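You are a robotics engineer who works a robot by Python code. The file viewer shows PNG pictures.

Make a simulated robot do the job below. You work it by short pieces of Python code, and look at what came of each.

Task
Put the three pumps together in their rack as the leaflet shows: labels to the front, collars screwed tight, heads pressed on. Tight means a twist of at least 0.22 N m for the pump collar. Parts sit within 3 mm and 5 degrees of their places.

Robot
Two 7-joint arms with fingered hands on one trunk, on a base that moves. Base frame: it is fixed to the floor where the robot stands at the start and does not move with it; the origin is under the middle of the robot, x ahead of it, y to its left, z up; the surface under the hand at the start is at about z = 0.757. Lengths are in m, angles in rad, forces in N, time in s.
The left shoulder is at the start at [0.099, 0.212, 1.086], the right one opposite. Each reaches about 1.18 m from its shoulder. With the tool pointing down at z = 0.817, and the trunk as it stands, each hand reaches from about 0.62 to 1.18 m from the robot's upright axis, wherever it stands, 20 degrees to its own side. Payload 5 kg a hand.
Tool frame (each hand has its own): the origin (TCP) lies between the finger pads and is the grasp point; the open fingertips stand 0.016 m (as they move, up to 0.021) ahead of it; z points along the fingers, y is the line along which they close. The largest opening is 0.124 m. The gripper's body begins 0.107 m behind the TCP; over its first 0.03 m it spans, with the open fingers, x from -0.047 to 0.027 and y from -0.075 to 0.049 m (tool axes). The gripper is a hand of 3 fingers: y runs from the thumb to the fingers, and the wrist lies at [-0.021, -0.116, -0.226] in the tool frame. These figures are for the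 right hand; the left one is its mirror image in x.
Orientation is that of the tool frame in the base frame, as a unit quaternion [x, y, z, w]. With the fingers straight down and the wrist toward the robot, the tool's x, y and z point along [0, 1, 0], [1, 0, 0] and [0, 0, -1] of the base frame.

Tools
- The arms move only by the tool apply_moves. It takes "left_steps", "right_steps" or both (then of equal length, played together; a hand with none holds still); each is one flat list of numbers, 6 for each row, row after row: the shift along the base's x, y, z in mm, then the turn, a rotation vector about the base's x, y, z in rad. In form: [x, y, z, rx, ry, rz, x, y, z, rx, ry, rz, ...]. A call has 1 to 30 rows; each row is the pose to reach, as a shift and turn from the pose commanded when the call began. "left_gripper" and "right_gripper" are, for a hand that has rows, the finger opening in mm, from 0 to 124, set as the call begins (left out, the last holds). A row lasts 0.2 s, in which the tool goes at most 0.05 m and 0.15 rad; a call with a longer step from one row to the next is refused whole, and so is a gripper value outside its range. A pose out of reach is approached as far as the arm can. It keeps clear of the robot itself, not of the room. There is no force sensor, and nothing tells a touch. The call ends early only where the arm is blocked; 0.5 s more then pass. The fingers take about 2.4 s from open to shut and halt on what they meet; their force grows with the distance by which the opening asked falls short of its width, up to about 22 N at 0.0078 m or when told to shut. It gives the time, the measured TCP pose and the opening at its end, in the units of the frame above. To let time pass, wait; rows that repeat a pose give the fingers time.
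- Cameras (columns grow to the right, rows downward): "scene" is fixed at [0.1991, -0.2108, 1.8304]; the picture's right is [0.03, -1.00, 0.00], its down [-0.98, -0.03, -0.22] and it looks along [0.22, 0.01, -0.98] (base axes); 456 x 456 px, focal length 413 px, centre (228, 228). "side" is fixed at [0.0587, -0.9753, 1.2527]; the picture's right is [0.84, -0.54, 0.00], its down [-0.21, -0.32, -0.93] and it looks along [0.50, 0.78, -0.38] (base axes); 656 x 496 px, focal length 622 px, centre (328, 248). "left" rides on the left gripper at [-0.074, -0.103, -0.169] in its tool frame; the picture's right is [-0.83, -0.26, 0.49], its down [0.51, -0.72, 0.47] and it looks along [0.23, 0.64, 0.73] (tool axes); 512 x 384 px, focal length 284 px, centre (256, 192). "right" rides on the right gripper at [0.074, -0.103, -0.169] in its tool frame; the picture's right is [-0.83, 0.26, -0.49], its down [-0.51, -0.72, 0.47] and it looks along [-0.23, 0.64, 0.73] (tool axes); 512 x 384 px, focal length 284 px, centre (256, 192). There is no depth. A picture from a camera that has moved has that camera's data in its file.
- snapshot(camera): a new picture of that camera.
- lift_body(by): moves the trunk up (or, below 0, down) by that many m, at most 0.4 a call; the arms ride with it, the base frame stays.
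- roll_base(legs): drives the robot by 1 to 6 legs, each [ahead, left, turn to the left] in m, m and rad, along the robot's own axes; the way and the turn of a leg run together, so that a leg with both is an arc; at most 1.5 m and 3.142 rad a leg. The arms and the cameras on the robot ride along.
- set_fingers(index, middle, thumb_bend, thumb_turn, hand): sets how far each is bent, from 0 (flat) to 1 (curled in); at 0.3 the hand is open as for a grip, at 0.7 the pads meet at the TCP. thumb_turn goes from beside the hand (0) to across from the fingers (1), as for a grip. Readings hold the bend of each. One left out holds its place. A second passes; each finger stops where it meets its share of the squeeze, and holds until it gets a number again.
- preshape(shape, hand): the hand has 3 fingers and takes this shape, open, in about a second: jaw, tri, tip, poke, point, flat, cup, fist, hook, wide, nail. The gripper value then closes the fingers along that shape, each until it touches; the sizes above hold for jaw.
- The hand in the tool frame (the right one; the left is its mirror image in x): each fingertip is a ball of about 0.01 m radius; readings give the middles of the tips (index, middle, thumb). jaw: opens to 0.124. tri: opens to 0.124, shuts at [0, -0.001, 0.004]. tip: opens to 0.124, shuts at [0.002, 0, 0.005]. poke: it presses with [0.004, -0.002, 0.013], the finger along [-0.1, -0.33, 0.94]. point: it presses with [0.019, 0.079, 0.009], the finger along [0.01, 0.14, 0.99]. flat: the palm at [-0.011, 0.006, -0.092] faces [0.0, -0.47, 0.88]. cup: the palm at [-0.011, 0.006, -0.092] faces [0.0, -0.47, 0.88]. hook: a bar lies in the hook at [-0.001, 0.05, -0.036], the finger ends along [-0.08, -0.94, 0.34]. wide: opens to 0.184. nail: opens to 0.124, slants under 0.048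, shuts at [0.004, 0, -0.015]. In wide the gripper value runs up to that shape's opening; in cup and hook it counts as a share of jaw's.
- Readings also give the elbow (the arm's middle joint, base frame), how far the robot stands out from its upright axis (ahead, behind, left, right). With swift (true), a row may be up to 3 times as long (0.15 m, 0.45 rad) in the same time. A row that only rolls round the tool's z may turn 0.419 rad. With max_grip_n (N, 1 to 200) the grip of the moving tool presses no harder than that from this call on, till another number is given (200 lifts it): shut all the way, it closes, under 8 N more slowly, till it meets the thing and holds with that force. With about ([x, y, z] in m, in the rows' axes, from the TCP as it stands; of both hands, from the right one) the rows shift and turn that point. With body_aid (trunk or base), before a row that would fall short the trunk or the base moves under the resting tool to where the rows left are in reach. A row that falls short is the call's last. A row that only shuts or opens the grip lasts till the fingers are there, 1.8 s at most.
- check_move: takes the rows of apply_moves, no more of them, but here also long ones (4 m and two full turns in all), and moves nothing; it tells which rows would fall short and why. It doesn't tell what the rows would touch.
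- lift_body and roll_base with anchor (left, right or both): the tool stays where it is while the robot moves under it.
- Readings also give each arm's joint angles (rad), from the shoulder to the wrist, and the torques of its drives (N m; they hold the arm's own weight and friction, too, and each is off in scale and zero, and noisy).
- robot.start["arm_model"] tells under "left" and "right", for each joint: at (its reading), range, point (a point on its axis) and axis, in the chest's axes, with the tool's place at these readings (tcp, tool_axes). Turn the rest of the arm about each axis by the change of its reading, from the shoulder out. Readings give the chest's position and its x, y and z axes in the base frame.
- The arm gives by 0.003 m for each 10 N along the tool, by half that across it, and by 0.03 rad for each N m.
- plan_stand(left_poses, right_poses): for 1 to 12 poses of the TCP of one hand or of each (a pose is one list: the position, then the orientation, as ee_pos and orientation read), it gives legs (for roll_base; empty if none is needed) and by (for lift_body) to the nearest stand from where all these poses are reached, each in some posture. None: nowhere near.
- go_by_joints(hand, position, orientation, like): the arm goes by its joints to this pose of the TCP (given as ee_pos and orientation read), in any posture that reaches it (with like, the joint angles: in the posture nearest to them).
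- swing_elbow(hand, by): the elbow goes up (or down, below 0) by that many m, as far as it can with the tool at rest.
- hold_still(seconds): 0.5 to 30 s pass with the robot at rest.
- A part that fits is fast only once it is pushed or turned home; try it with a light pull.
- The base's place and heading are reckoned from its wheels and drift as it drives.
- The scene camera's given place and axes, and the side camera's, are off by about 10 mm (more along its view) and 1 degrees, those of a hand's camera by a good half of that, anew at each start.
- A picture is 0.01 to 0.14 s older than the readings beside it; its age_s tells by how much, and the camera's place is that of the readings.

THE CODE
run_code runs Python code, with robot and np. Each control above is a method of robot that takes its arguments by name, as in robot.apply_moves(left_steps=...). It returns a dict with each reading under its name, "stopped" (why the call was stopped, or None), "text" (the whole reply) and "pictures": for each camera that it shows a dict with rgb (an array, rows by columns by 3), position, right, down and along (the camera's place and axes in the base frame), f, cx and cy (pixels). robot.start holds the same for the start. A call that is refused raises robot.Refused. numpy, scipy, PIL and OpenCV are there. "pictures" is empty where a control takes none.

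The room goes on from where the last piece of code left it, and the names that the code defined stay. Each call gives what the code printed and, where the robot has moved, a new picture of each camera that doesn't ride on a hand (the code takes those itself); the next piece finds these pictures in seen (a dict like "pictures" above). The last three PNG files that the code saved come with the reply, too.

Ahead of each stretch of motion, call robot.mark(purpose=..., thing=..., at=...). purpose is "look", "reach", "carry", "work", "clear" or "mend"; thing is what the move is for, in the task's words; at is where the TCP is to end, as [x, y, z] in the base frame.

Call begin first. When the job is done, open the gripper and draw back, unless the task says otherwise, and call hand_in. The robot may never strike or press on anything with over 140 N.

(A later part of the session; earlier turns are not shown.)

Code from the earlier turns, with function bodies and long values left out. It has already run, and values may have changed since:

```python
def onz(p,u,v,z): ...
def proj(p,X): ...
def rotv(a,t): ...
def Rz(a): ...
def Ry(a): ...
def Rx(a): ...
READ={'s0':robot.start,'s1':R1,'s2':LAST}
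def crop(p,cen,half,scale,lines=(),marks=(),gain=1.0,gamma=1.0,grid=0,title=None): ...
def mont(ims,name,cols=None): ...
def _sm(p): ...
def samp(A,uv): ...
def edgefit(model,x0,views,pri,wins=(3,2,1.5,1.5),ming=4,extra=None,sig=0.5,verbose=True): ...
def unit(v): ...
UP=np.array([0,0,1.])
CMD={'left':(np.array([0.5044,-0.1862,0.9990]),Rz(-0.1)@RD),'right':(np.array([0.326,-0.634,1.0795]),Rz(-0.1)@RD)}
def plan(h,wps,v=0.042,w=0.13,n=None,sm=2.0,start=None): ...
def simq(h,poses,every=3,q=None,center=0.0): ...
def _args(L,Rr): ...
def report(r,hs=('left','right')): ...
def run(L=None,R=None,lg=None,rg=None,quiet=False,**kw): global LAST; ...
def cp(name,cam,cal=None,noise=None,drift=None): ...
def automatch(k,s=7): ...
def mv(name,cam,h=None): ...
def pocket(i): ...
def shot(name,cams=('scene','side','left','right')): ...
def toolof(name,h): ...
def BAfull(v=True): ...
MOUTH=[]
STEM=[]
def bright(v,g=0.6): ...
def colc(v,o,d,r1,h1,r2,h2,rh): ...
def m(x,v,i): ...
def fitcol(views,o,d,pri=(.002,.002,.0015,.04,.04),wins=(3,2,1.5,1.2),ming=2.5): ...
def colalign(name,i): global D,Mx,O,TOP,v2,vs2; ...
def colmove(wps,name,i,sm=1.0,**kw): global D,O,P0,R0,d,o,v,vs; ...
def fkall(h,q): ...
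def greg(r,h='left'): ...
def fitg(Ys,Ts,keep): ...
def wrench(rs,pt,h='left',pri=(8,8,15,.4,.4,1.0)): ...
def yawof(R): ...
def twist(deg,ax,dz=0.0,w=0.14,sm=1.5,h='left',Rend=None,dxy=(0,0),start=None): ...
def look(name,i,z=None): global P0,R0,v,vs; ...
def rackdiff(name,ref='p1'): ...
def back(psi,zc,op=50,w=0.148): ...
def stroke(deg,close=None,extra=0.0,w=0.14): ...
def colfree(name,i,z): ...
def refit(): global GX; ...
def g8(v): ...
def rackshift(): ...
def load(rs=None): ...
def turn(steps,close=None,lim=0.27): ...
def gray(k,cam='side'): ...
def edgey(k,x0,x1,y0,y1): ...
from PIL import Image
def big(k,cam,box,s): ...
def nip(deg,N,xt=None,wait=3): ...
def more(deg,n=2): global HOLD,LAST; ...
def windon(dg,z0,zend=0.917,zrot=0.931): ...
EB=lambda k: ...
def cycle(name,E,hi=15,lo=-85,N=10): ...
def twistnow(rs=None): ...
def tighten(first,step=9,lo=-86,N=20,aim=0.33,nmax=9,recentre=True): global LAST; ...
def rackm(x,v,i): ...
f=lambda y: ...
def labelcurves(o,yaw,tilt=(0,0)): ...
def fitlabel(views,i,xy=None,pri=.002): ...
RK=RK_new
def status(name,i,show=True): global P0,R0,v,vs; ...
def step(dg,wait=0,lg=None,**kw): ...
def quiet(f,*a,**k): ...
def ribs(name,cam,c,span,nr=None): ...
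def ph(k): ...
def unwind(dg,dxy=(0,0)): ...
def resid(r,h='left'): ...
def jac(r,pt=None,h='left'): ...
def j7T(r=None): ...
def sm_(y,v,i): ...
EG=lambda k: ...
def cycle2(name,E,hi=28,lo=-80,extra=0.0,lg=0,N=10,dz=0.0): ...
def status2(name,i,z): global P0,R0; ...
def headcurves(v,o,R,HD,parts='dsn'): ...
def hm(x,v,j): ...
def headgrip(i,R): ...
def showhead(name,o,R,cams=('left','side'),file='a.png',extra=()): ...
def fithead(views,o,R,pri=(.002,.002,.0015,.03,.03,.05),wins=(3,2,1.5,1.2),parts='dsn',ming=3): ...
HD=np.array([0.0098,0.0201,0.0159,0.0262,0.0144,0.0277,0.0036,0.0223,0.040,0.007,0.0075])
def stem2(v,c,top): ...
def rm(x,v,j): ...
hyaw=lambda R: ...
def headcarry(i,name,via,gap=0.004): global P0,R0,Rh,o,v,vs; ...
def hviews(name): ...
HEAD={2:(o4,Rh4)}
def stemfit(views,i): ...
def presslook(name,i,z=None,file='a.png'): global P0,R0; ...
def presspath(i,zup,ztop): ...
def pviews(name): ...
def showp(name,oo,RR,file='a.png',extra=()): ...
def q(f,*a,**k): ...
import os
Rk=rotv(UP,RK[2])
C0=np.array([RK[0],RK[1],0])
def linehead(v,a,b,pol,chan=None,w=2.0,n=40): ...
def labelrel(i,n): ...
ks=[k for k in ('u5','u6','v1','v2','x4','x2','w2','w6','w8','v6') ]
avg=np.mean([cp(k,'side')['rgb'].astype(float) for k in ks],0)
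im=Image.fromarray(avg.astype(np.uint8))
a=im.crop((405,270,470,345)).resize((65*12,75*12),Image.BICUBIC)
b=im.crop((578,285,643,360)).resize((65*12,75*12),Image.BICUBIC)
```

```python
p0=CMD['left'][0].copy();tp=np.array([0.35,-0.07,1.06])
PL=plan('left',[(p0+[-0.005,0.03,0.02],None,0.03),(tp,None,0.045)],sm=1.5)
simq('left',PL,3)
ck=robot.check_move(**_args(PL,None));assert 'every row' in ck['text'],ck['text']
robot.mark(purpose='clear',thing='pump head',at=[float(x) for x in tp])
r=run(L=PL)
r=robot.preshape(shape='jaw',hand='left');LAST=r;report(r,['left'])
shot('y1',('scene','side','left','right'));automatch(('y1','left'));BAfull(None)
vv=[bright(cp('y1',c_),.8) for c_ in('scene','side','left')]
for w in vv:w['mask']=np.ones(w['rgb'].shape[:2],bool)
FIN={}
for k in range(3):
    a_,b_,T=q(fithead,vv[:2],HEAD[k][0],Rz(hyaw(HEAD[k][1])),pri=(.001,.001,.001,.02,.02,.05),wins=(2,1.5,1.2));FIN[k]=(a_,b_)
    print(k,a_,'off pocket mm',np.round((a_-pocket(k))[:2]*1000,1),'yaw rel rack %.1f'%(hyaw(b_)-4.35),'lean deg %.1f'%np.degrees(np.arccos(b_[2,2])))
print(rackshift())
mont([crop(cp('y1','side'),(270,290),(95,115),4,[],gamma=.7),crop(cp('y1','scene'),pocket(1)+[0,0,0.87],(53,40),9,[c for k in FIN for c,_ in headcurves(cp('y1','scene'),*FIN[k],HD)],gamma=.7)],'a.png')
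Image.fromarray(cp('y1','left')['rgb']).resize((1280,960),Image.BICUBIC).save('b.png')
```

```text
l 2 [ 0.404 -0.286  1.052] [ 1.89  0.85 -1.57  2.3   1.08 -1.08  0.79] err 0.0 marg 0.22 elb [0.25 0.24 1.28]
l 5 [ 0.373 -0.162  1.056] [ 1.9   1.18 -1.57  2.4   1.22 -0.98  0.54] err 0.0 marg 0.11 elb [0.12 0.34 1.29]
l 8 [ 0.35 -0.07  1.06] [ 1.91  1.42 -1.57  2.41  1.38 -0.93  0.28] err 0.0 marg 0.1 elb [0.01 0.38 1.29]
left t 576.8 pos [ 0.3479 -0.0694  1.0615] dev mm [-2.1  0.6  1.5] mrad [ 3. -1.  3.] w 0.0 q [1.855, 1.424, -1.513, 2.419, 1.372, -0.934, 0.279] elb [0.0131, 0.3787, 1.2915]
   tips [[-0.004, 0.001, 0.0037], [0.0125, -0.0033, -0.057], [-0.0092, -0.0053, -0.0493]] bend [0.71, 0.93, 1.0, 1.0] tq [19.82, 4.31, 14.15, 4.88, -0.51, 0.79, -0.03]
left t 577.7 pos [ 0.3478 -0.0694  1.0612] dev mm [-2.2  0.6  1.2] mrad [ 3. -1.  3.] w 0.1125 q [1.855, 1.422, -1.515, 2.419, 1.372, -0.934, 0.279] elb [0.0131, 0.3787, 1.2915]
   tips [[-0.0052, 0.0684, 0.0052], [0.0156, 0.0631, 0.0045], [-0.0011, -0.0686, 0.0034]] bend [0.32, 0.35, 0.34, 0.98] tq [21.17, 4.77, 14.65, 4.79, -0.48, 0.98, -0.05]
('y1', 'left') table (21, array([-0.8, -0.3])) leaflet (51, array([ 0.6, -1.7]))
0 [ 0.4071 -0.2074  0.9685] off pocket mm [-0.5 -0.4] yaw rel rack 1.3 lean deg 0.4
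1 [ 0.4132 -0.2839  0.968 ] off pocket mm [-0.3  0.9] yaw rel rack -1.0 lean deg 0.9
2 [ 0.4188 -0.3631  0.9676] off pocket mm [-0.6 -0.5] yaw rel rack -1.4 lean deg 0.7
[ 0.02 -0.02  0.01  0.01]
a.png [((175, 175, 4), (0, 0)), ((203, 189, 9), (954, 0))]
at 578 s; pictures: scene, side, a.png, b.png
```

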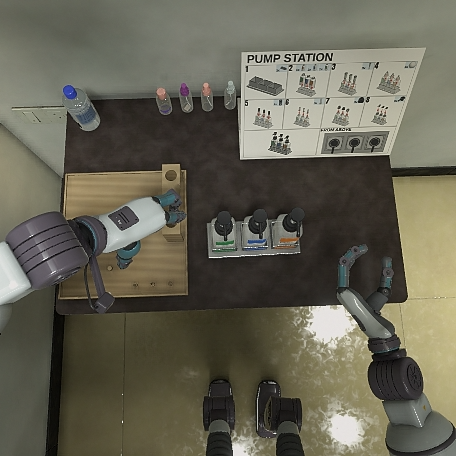

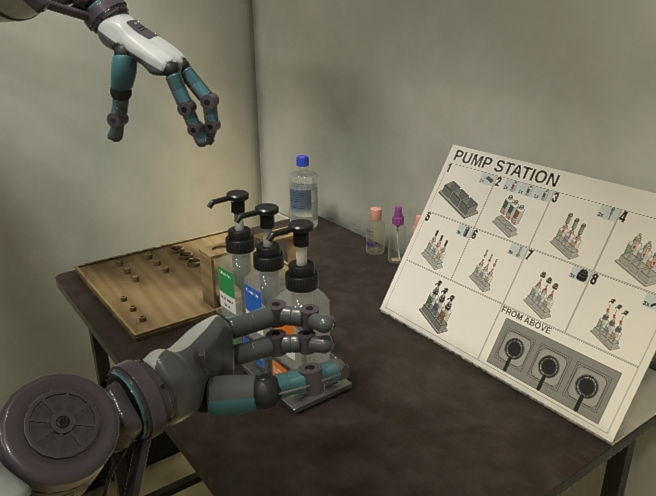

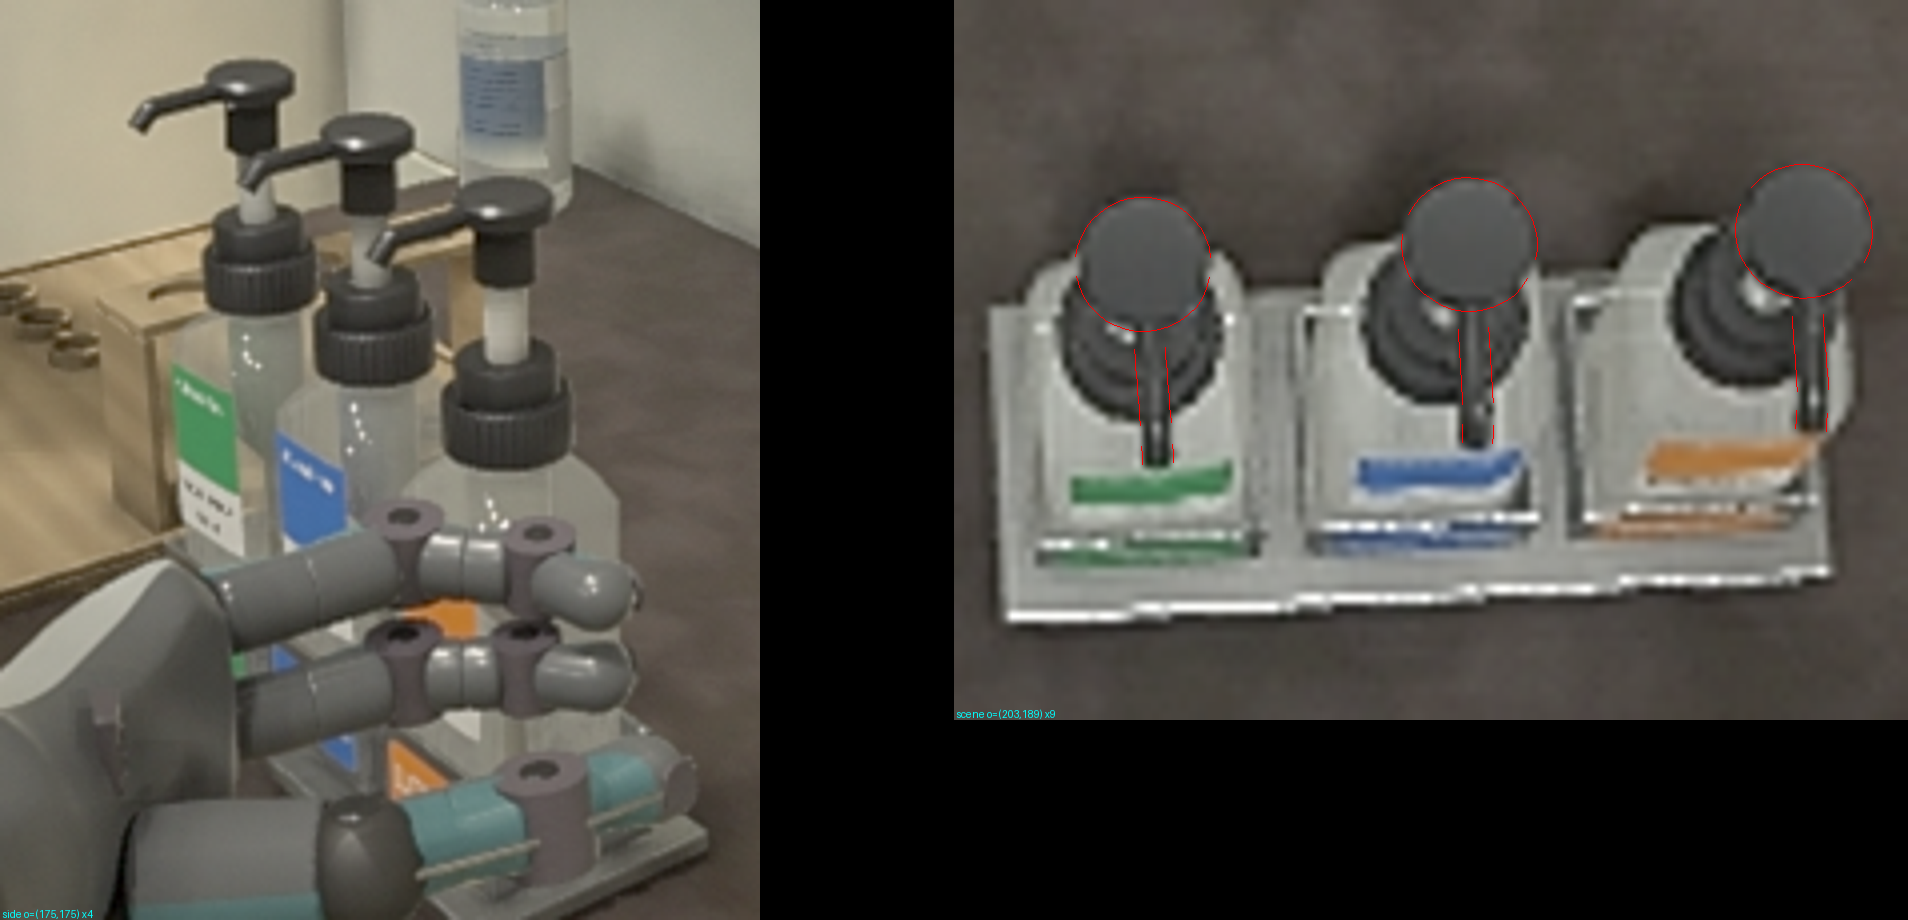

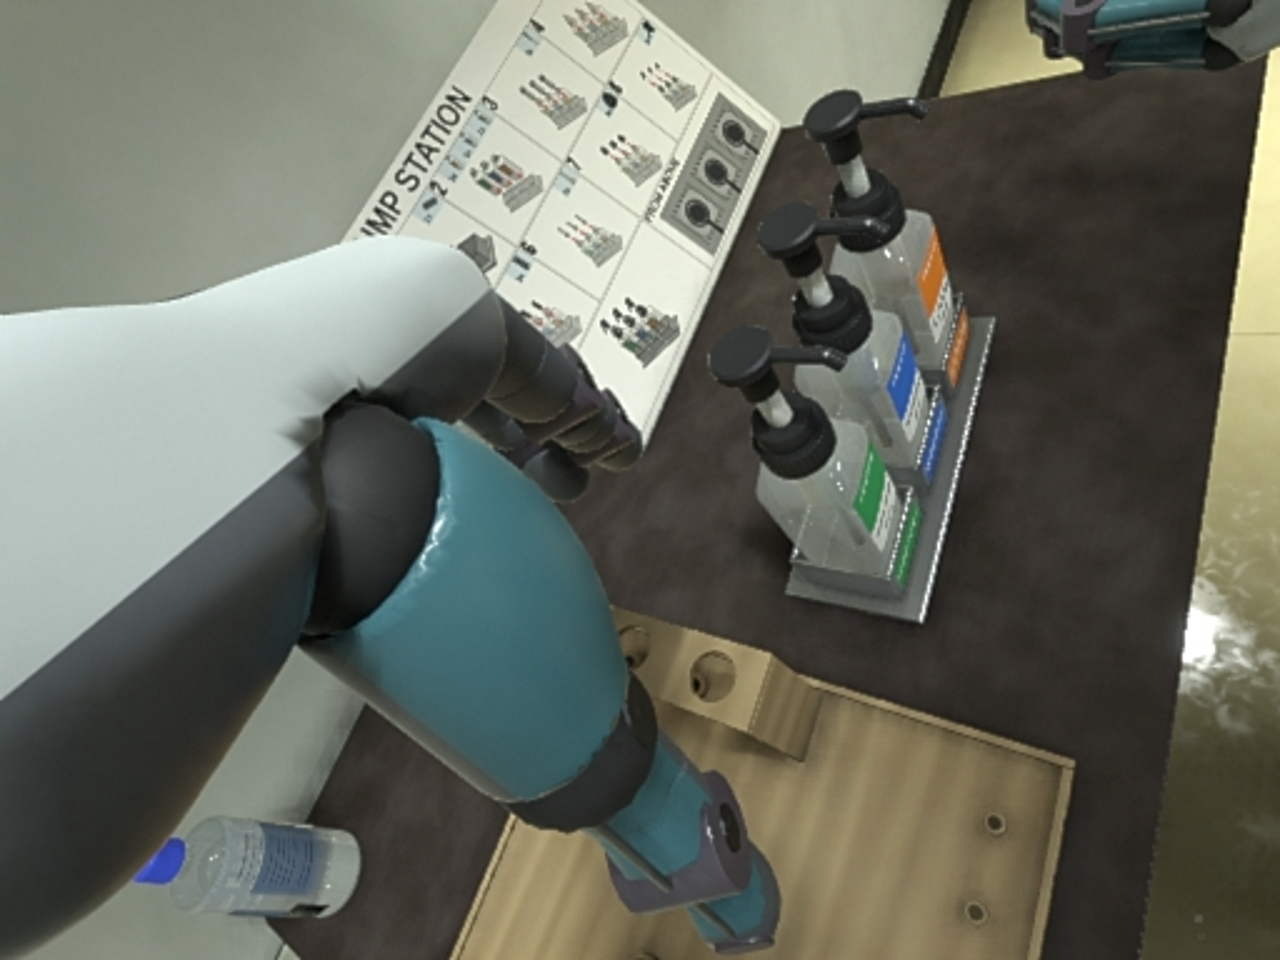

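```python
for k in range(3):
    x=q(colfree,'y1',k,0.9107)
    a_,b_,T=q(fithead,[vv[1],vv[2]],*FIN[k],pri=(.001,.001,.001,.02,.02,.05),wins=(2,1.5,1.2))
    print(k,'collar',np.round(x[:3],4),'head',np.round(a_,4),'dz mm %.1f'%((a_[2]-x[2])*1000),'yaw rel %.1f'%(hyaw(b_)-4.35))
    labelrel(k,'y1')
s0=robot.start['pictures']['scene']['rgb'];s1=cp('y1','scene')['rgb']
mont([Image.fromarray(np.asarray(s).astype(np.uint8)).crop((40,30,440,330)).resize((940,705),Image.BICUBIC) for s in(s0,s1)],'a.png')
print(LAST['text'][:900])
```

```text
0 collar [ 0.4072 -0.2066  0.9107] head [ 0.4072 -0.2071  0.9685] dz mm 57.8 yaw rel 1.9
0 y1 label lo 6.8 (0.13) hi 6.7 (0.13)  base 4.4 (0.09) wall 4.6 (0.13)  fit 7.0
1 collar [ 0.4129 -0.2839  0.9107] head [ 0.4134 -0.2838  0.968 ] dz mm 57.2 yaw rel -1.1
1 y1 label lo 5.0 (0.11) hi 6.2 (0.35)  base 4.5 (0.09) wall 4.6 (0.15)  fit 5.2
2 collar [ 0.4185 -0.3631  0.9106] head [ 0.4189 -0.3635  0.9679] dz mm 57.2 yaw rel -1.9
2 y1 label lo 2.9 (0.31) hi 3.7 (0.43)  base 4.5 (0.11) wall 4.4 (0.31)  fit 3.1
a.png [(None, (0, 0)), (None, (940, 0))]
time_s: 577.7
left_ee_pos: [0.3478, -0.0694, 1.0612]
left_orientation: [0.922, 0.387, 0.001, -0.001]
left_gripper_width: 0.1125
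left_shape: jaw
left_bend: [0.32, 0.35, 0.34, 0.98]
left_fingertips: [[-0.0052, 0.0684, 0.0052], [0.0156, 0.0631, 0.0045], [-0.0011, -0.0686, 0.0034]]
left_joint angles: [1.855, 1.422, -1.515, 2.419, 1.372, -0.934, 0.279]
left_joint torques: [21.17, 4.77, 14.65, 4.79, -0.48, 0.98, -0.05]
left_elbow: [0.0131, 0.3787, 1.2915]
right_ee_pos: [0.3392, -0.5407, 0.9304]
right_orientation: [0.135, 0.694, -0.134, 0.694]
right_gripper_width: 0.0402
right_shape: jaw
right_bend: [0.57, 0.57, 0.57, 1.0]
right_fingertips: [[0.0082, 0.0294, 0.0049], [-0.0151, 0.0286, 0.0055], [0.0002, -0.0318, 0.0041]]
right_joint angles: [-0.271, 0.468, -0.089, 2.412, -0.572, -0.178, -0.691]
right_joint torques: [-2.53, 8.77, 6.86, 16.9, -0.09, 1.32, 0.43]
right_elbow: [-0.3232, -0.7254, 0.93
at 578 s; pictures: b.png, a.png
```

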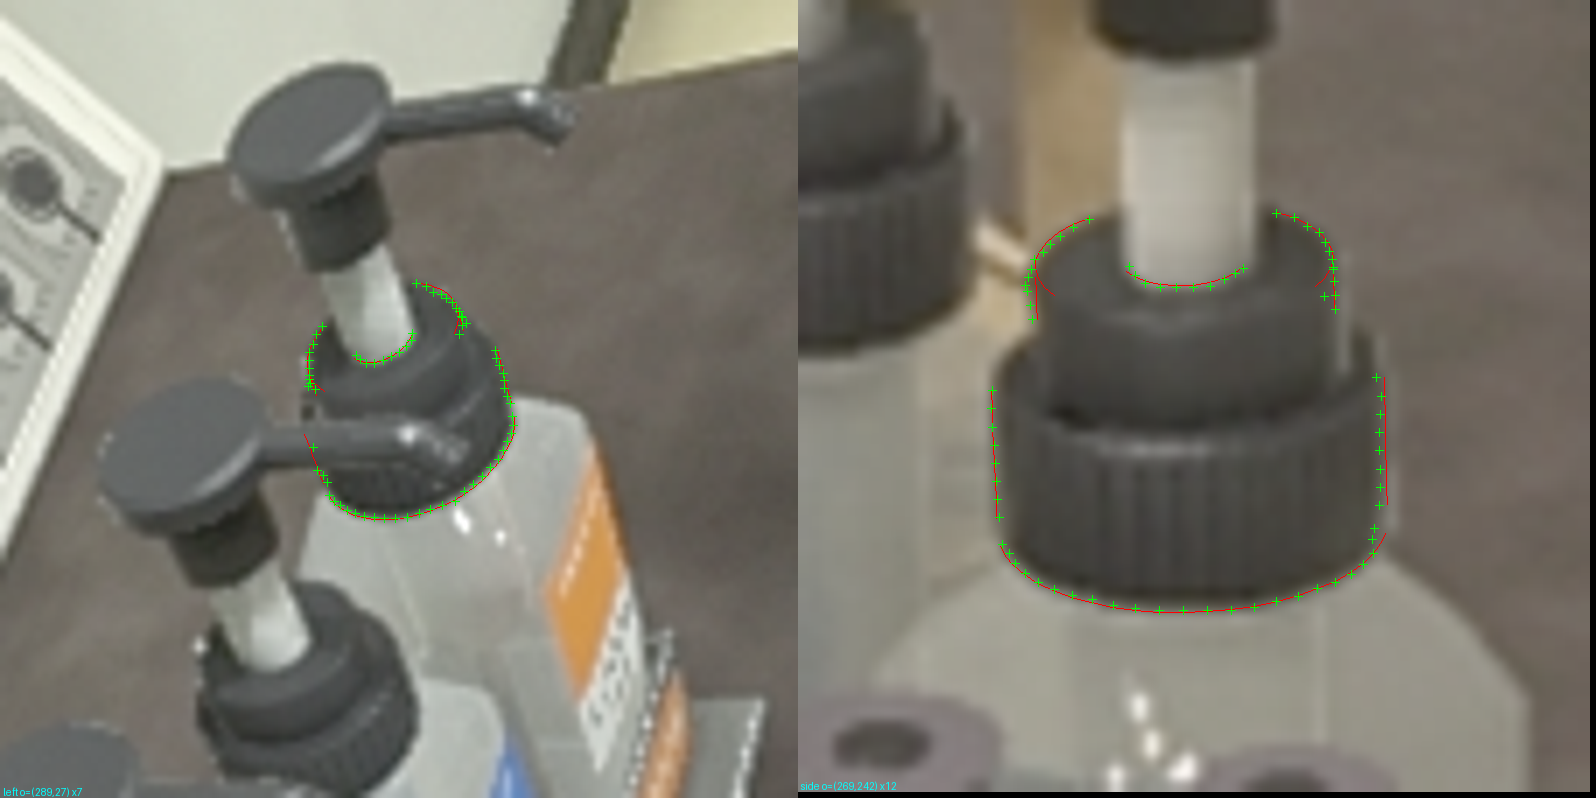

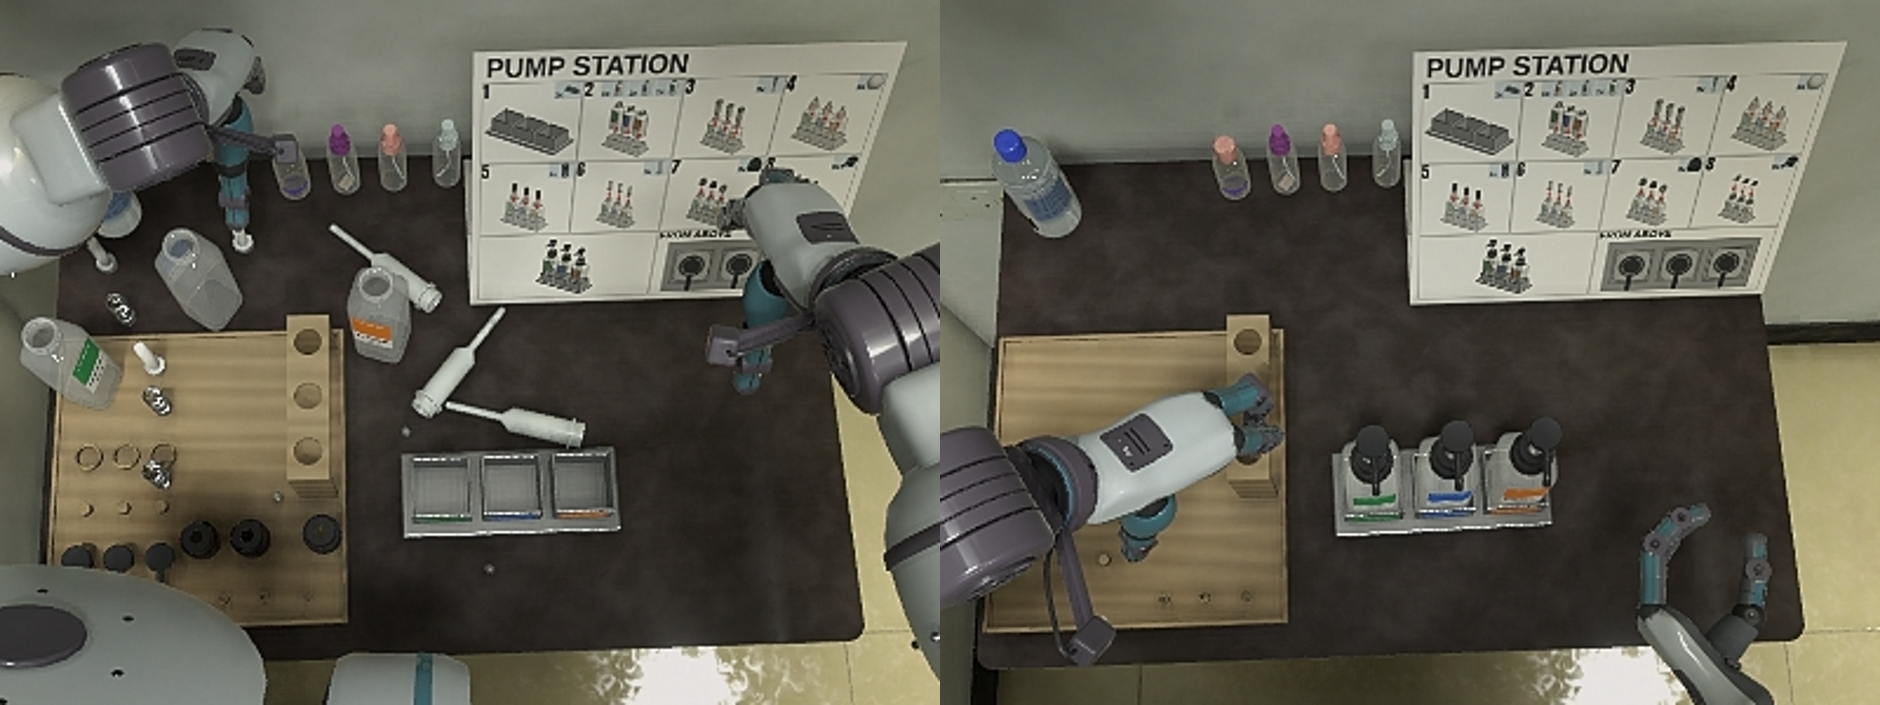

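```python
names=[k for k in READ if isinstance(k,str)];print(names[-45:])
def stemtop(n,i):
    v=cp(n,'side');vb=dict(v);
    def m(x,v,j):
        top=np.r_[x[:2],x[2]];c=stem2(v,MOUTH[i],top);return c[:3]
    x,s,T=edgefit(m,STEM[i],[vb],(.0005,.0005,.002),wins=(2,1.5,1.2),ming=2,verbose=False);return x,s[2],len(T[0])
for n in ('t1','t2','t3','u5','u6','v1','v2'):
    try:print(n,[(i,round(stemtop(n,i)[0][2],4),stemtop(n,i)[2]) for i in range(3)])
    except Exception as e:print(n,e)
n='t2' if 't2' in READ else 't3'
mont([crop(cp(n,'side'),STEM[i]-[0,0,0.02],(16,30),14,[c for c,_ in stem2(cp(n,'side'),MOUTH[i],STEM[i])],gamma=1) for i in range(3)],'a.png')
mont([crop(cp('y1','side'),STEM[i]-[0,0,0.005],(20,32),14,[c for c,_ in headcurves(cp('y1','side'),np.r_[FIN[i][0][:2],0.9678],FIN[i][1],HD)],gamma=.7) for i in range(3)],'b.png')
```

```text
['r92e', 'r92', 'r9', 's1x', 's2x', 's3x', 's4x', 's5x', 's6x0', 's7x', 's8x', 's9x', 't1', 't2', 't3', 't4', 'u1', 'u2', 'u3', 'u4', 'u5', 'u6', 'u7', 'u8', 'u9', 'v1', 'v2', 'v3', 'v4', 'v5', 'v6', 'w1', 'w2', 'w3', 'w4', 'w5', 'w6', 'w7', 'w8', 'w9', 'x1', 'x2', 'x3', 'x4', 'y1']
t1 [(0, np.float64(0.9796), 21), (1, np.float64(0.9796), 29), (2, np.float64(0.9796), 32)]
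t2 [(0, np.float64(0.9796), 22), (1, np.float64(0.9796), 29), (2, np.float64(0.9796), 32)]
t3 [(0, np.float64(0.9796), 22), (1, np.float64(0.9796), 29), (2, np.float64(0.9796), 32)]
u5 [(0, np.float64(0.9796), 22), (1, np.float64(0.9796), 30), (2, np.float64(0.9805), 25)]
u6 [(0, np.float64(0.9796), 22), (1, np.float64(0.9796), 30), (2, np.float64(0.9807), 26)]
v1 [(0, np.float64(0.9796), 25), (1, np.float64(0.9796), 19), (2, np.float64(0.9806), 25)]
v2 [(0, np.float64(0.9796), 24), (1, np.float64(0.9796), 20), (2, np.float64(0.9806), 26)]
a.png [((222, 187, 14), (0, 0)), ((252, 202, 14), (448, 0)), ((286, 220, 14), (896, 0))]
b.png [((218, 175, 14), (0, 0)), ((248, 190, 14), (560, 0)), ((282, 207, 14), (1120, 0))]
at 578 s; pictures: a.png, b.png
```

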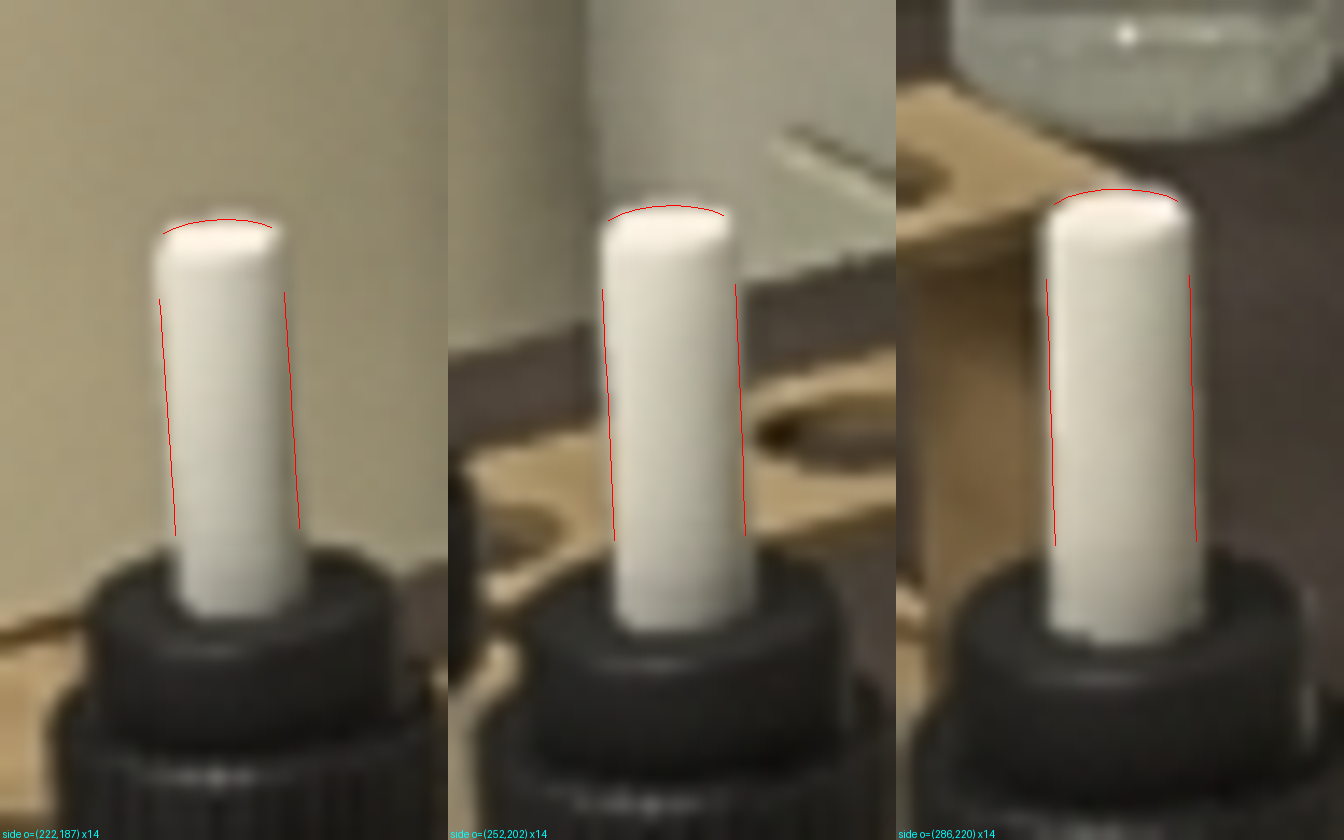

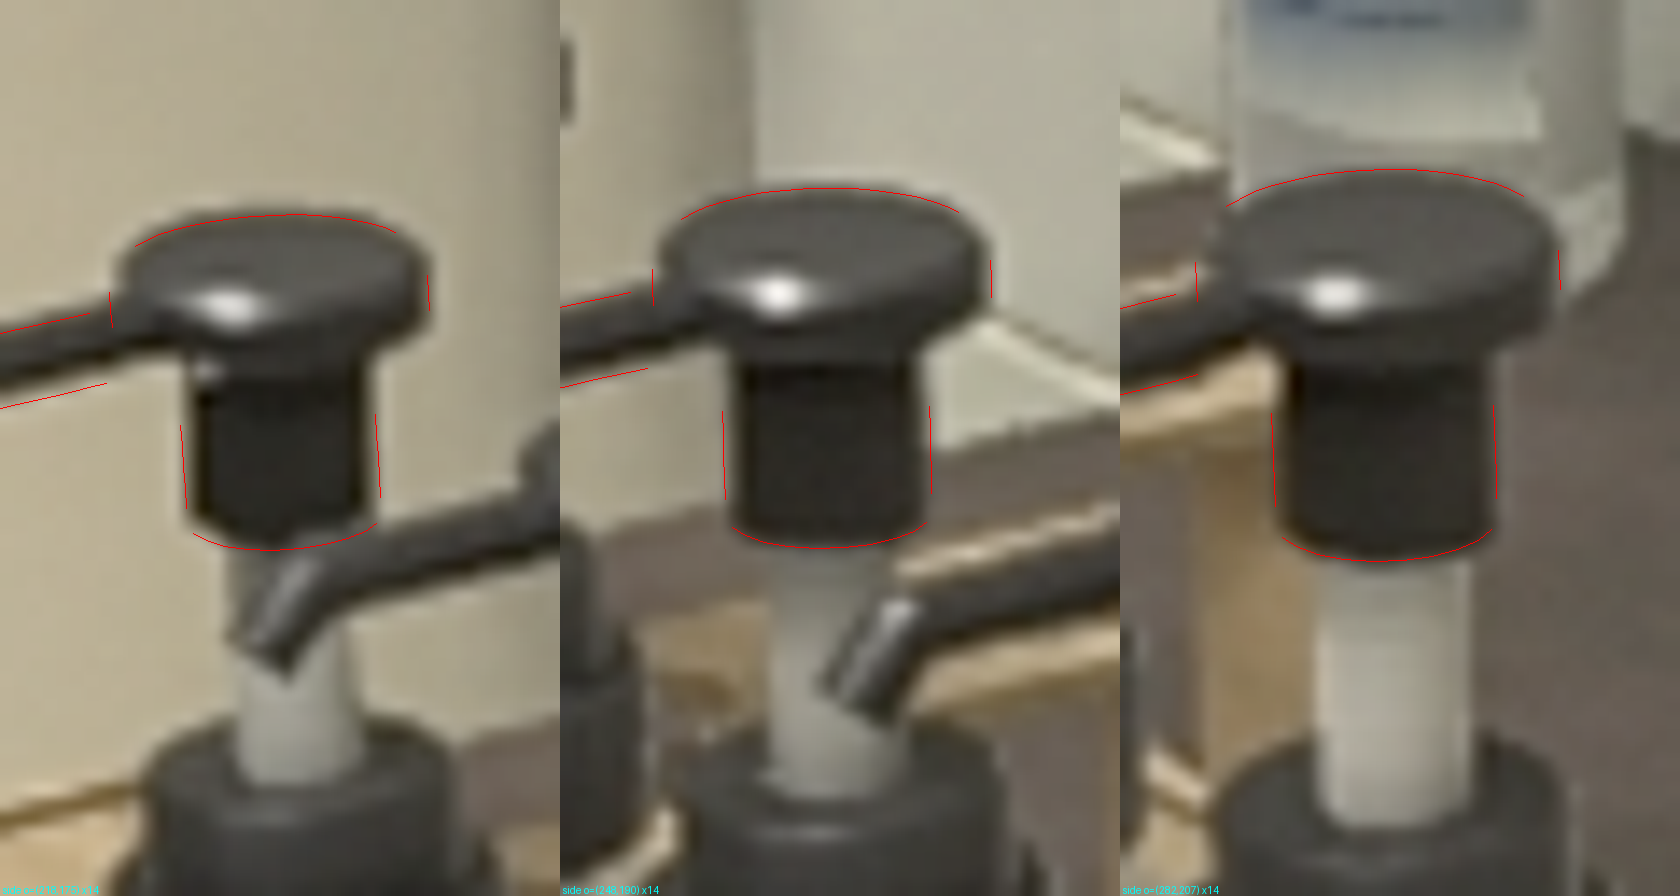

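```python
for n,i in (('w1',0),('w2',0),('w3',0),('w9',1),('x1',1),('x2',1),('x3',2),('x4',2)):
    vs_=pviews(n);best=None
    for t0 in ((0,0),(0,3),(-2,3),(-2,0)):
        a_,b_,T=q(fithead,vs_,FIN[i][0]-[0,0,0.0004],Ry(t0[0])@Rx(t0[1])@Rz(hyaw(FIN[i][1])+0.3),pri=(.003,.003,.002,.06,.06,.03),wins=(2.5,2,1.5,1.2))
        sc=sum(len(t) for t in T)
        if best is None or sc>best[0]:best=(sc,a_,b_)
    sc,a_,b_=best;P0,R0=toolof(n,'left');ti=np.array(READ[n]['left_fingertips']);con=P0+R0@(ti[0]+[0,0.0028,0.0092])
    xc=q(colfree,n,i,0.9107);F=load([READ[n]])[0]
    print(n,sc,'head',np.round(a_,4),'tilt',np.round(b_[:2,2],3),'yaw %.1f'%hyaw(b_),'contact-top mm',np.round((con-a_-b_[:,2]*0.0277)*1000,1),'collar',np.round(xc[:3],4),'F',np.round(F[:3],1))
    if n=='w3':showp(n,a_,b_,'c.png')
os.remove('b.png')
```

```text
w1 115 head [ 0.4092 -0.206   0.9683] tilt [-0.026 -0.091] yaw 6.2 contact-top mm [-6.3  2.8  2.4] collar [ 0.4079 -0.2064  0.9104] F [  1.    2.4 -17.6]
w2 130 head [ 0.4082 -0.206   0.9681] tilt [-0.018 -0.066] yaw 6.4 contact-top mm [ 2.8 -3.   6.1] collar [ 0.4075 -0.2064  0.9105] F [-2.3  0.5  0.4]
w3 120 head [ 0.4066 -0.2047  0.9676] tilt [ 0.006 -0.165] yaw 6.3 contact-top mm [ 2.7 -3.3  2.3] collar [ 0.4071 -0.2063  0.9103] F [ -2.    2.8 -33.3]
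c.png [((209, 194, 6), (0, 0)), ((186, 164, 10), (960, 0))]
w9 115 head [ 0.4124 -0.2824  0.9673] tilt [-0.055 -0.085] yaw 4.3 contact-top mm [ 1.3 -0.4  2.1] collar [ 0.4127 -0.2841  0.9106] F [ -2.    2.6 -27.9]
x1 123 head [ 0.4131 -0.2817  0.9669] tilt [-0.003 -0.081] yaw 4.6 contact-top mm [ 1.8 -1.2  2.3] collar [ 0.413  -0.2836  0.9103] F [  0.8   2.9 -27.5]
x2 144 head [ 0.4135 -0.2831  0.9676] tilt [ 0.018 -0.029] yaw 3.1 contact-top mm [1.7 2.  8.4] collar [ 0.4129 -0.2838  0.9106] F [ 0.2 -0.6  0.7]
x3 131 head [ 0.4185 -0.3625  0.9668] tilt [-0.043  0.01 ] yaw 2.8 contact-top mm [-0.2  2.5  4.2] collar [ 0.4187 -0.3628  0.9102] F [ -1.1   3.2 -26.4]
x4 142 head [ 0.4193 -0.3631  0.9675] tilt [-0.001 -0.013] yaw 2.1 contact-top mm [-0.4  4.4 23.4] collar [ 0.4188 -0.3629  0.9105] F [ 1.   0.6 -0.5]
at 578 s; pictures: c.png
```

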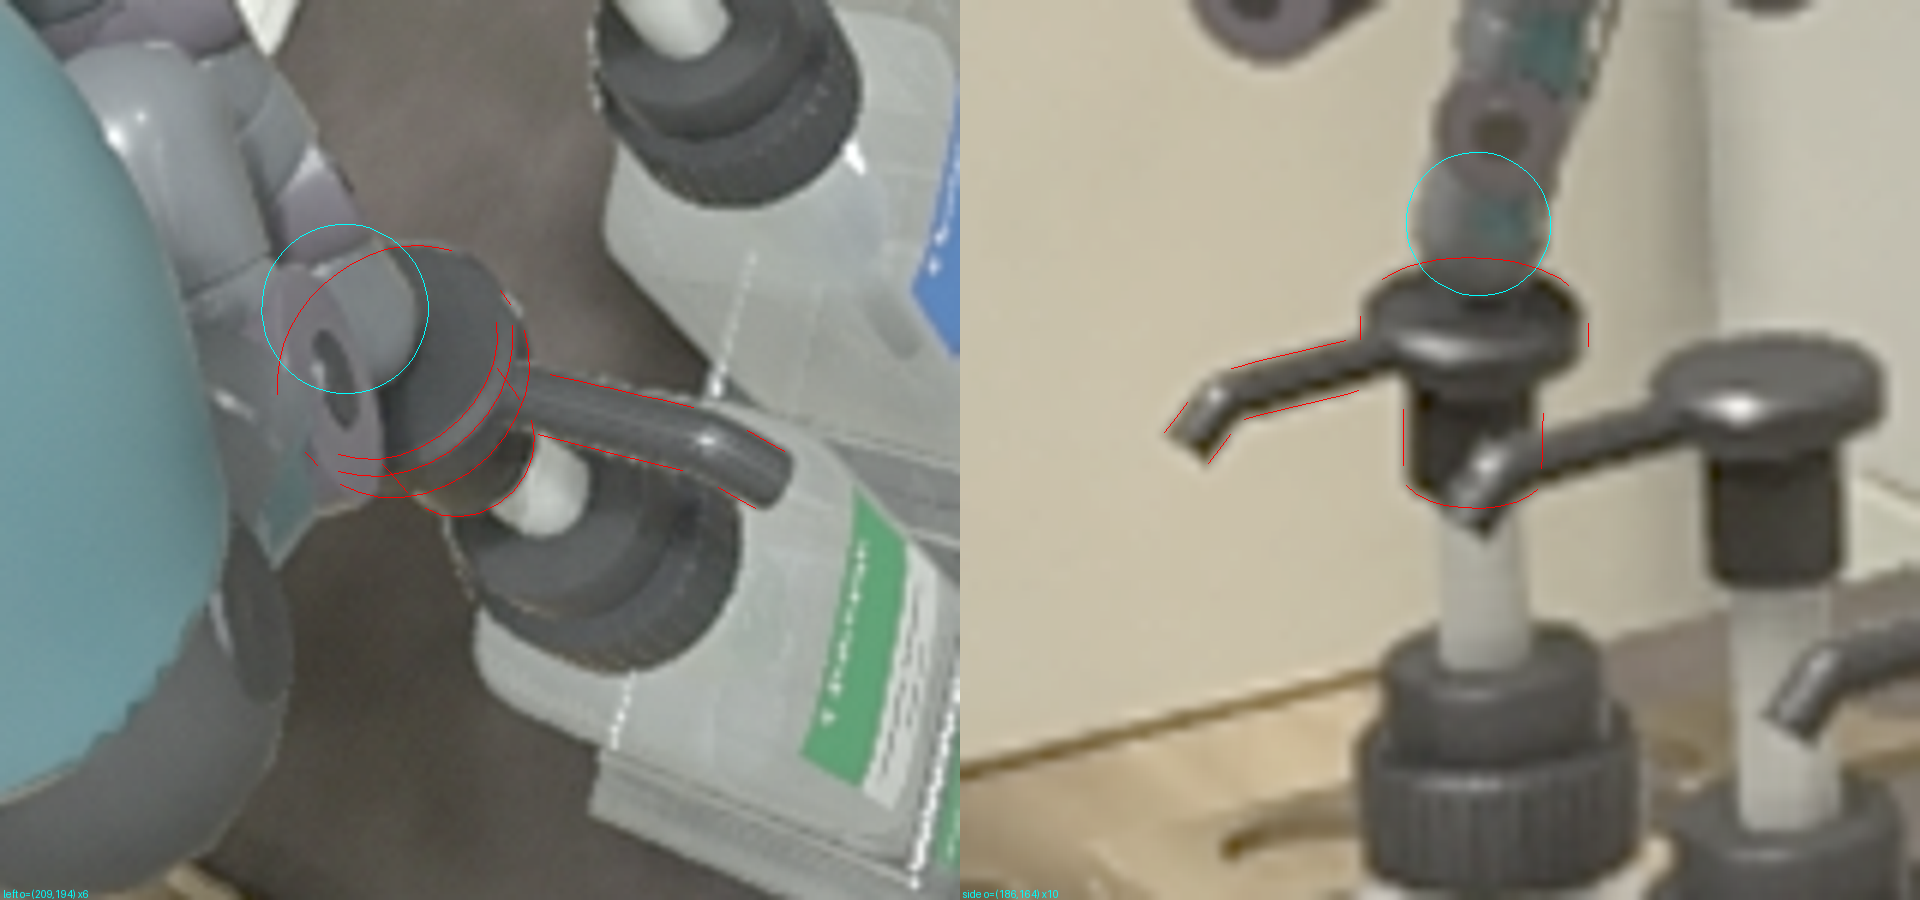

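```python
for i in range(3):
    for t0 in ((0,0),(0,3),(0,-2)):
        a_,b_,T=q(fithead,vv,FIN[i][0],Ry(t0[0])@Rx(t0[1])@Rz(hyaw(FIN[i][1])),pri=(.003,.003,.002,.1,.1,.05),wins=(2,1.5,1.2,1.2))
        print(i,t0,[len(t) for t in T],np.round(a_,4),'tilt',np.round(b_[:2,2],3),'yaw rel %.1f'%(hyaw(b_)-4.35))
        if t0==(0,0):HEAD[i]=(a_,b_)
mont([crop(cp('y1','left'),HEAD[i][0]+[-0.008,0,0.005],(34,34),9,[c for c,_ in headcurves(cp('y1','left'),*HEAD[i],HD)],gamma=.6) for i in range(3)],'a.png')
```

```text
0 (0, 0) [55, 66, 86] [ 0.4071 -0.2068  0.9684] tilt [ 0.011 -0.047] yaw rel 1.3
0 (0, 3) [55, 66, 86] [ 0.4071 -0.2068  0.9684] tilt [ 0.011 -0.048] yaw rel 1.3
0 (0, -2) [55, 66, 86] [ 0.4071 -0.2068  0.9684] tilt [ 0.011 -0.046] yaw rel 1.3
1 (0, 0) [53, 66, 85] [ 0.4133 -0.2838  0.968 ] tilt [ 0.014 -0.023] yaw rel -1.1
1 (0, 3) [53, 66, 85] [ 0.4133 -0.2837  0.968 ] tilt [ 0.015 -0.023] yaw rel -1.1
1 (0, -2) [53, 66, 85] [ 0.4133 -0.2838  0.968 ] tilt [ 0.014 -0.022] yaw rel -1.1
2 (0, 0) [52, 68, 92] [ 0.4187 -0.3635  0.9679] tilt [-0.014 -0.021] yaw rel -2.0
2 (0, 3) [53, 68, 91] [ 0.4187 -0.3635  0.9679] tilt [-0.014 -0.022] yaw rel -2.0
2 (0, -2) [53, 68, 92] [ 0.4187 -0.3635  0.9679] tilt [-0.014 -0.02 ] yaw rel -2.0
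a.png [((275, 119, 9), (0, 0)), ((292, 69, 9), (612, 0)), ((309, 23, 9), (1224, 0))]
at 578 s; pictures: a.png
```

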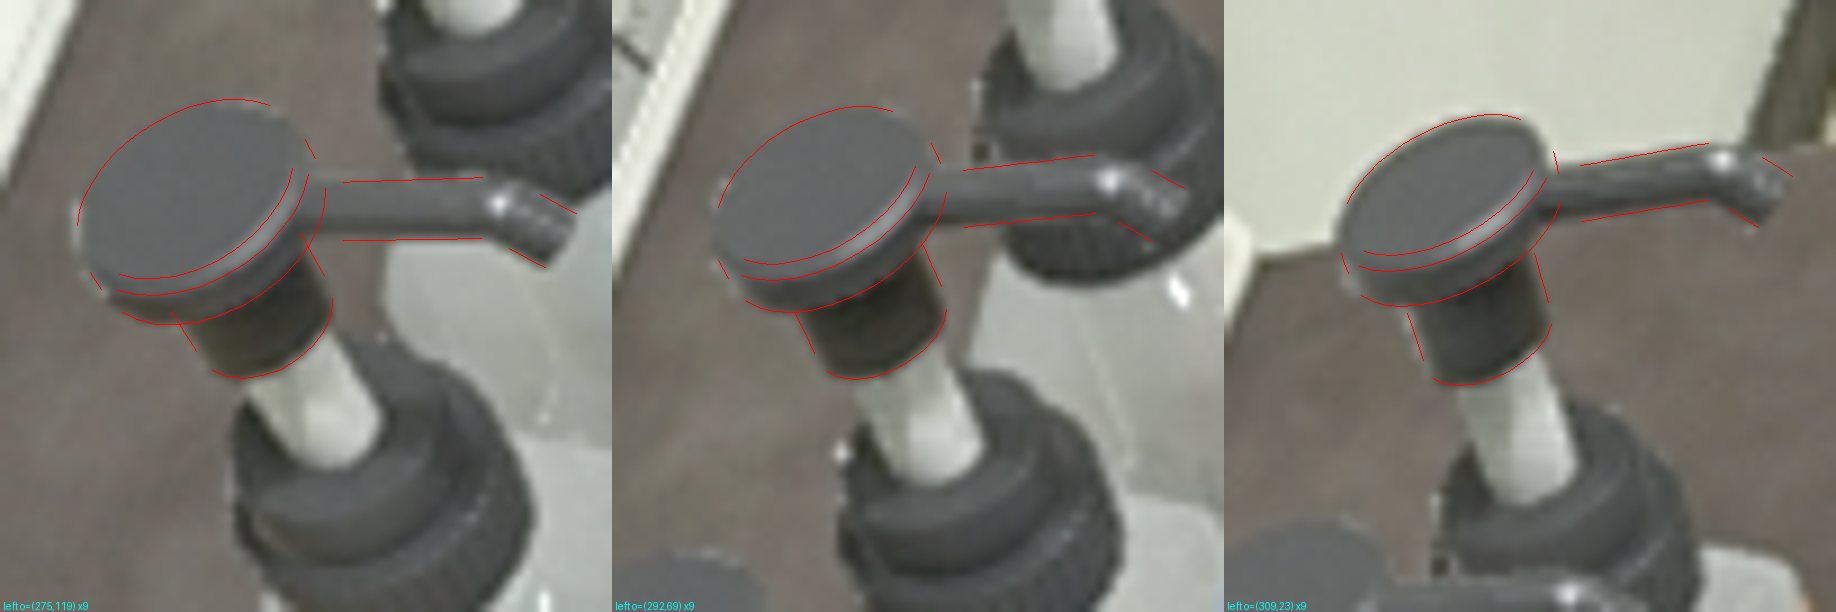

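```python
c=np.array([0.4072,-0.2071]);xy=c+[0.0006,0.0083]
PL=plan('left',[(np.r_[xy+[-0.003,0.008],1.024],None,0.04),(np.r_[xy,1.014],None,0.007),(np.r_[xy,1.008],None,0.003),(np.r_[xy+[0.0008,0.0015],0.9945],None,0.003)],sm=1.2)
print(np.round([p for p,_ in PL],4))
ck=robot.check_move(**_args(PL,None));assert 'every row' in ck['text'],ck['text']
robot.mark(purpose='mend',thing='pump head',at=[float(x) for x in PL[-1][0]])
r=robot.preshape(shape='poke',hand='left');LAST=r
r=run(L=PL)
print('load',np.round(load()[0],2))
shot('y2',('scene','side','left'));automatch(('y2','left'));BAfull(None)
def bestfit(n,i):
    vs_=pviews(n);best=None
    for t0 in ((0,0),(0,3),(-2,3),(-2,0),(0,-2)):
        a_,b_,T=q(fithead,vs_,FIN[i][0]-[0,0,0.0008],Ry(t0[0])@Rx(t0[1])@Rz(hyaw(FIN[i][1])+0.3),pri=(.003,.003,.002,.06,.06,.03),wins=(2.5,2,1.5,1.2))
        sc=sum(len(t) for t in T);print(sc,'head',np.round(a_,4),'tilt',np.round(b_[:2,2],3),'yaw %.1f'%hyaw(b_))
        if best is None or sc>best[0]:best=(sc,a_,b_)
    return best[1:]
oo,RR=bestfit('y2',0);showp('y2',oo,RR)
```

```text
[[ 0.3559 -0.083   1.0561]
 [ 0.3702 -0.1144  1.0468]
 [ 0.385  -0.1472  1.037 ]
 [ 0.3993 -0.1786  1.0274]
 [ 0.4058 -0.1935  1.0207]
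 [ 0.4072 -0.1973  1.0158]
 [ 0.4078 -0.1988  1.0122]
 [ 0.4078 -0.1988  1.0094]
 [ 0.4079 -0.1986  1.0066]
 [ 0.408  -0.1983  1.0038]
 [ 0.4082 -0.198   1.001 ]
 [ 0.4084 -0.1977  0.9983]
 [ 0.4085 -0.1974  0.9956]
 [ 0.4086 -0.1973  0.9945]]
left t 582.8 pos [ 0.4092 -0.1983  1.0086] dev mm [ 0.6 -1.  14.1] mrad [-11.  -9.   5.] w 0.0002 q [1.827, 1.056, -1.607, 2.304, 1.079, -0.935, 0.611] elb [0.1733, 0.3112, 1.2677]
   tips [[-0.0053, -0.0023, 0.0025], [0.013, -0.0036, -0.0566], [-0.0081, -0.0049, -0.0486]] bend [0.71, 0.93, 1.0, 1.0] tq [15.14, 4.25, 0.31, 3.65, 0.05, -2.4, -0.57]
load [  1.57   0.57 -30.98  -0.47   0.15  -0.28]
('y2', 'left') table (17, array([-0.6, -1.6])) leaflet (38, array([-0. , -2.8]))
130 head [ 0.4075 -0.206   0.9671] tilt [-0.035 -0.01 ] yaw 5.7
116 head [ 0.4068 -0.2069  0.9675] tilt [-0.021  0.016] yaw 9.4
129 head [ 0.4075 -0.206   0.9671] tilt [-0.035 -0.011] yaw 5.8
131 head [ 0.4075 -0.206   0.9671] tilt [-0.036 -0.01 ] yaw 5.7
130 head [ 0.4075 -0.2061  0.9671] tilt [-0.036 -0.009] yaw 5.7
a.png [((210, 182, 6), (0, 0)), ((187, 164, 10), (960, 0))]
at 584 s; pictures: scene, side, a.png
```

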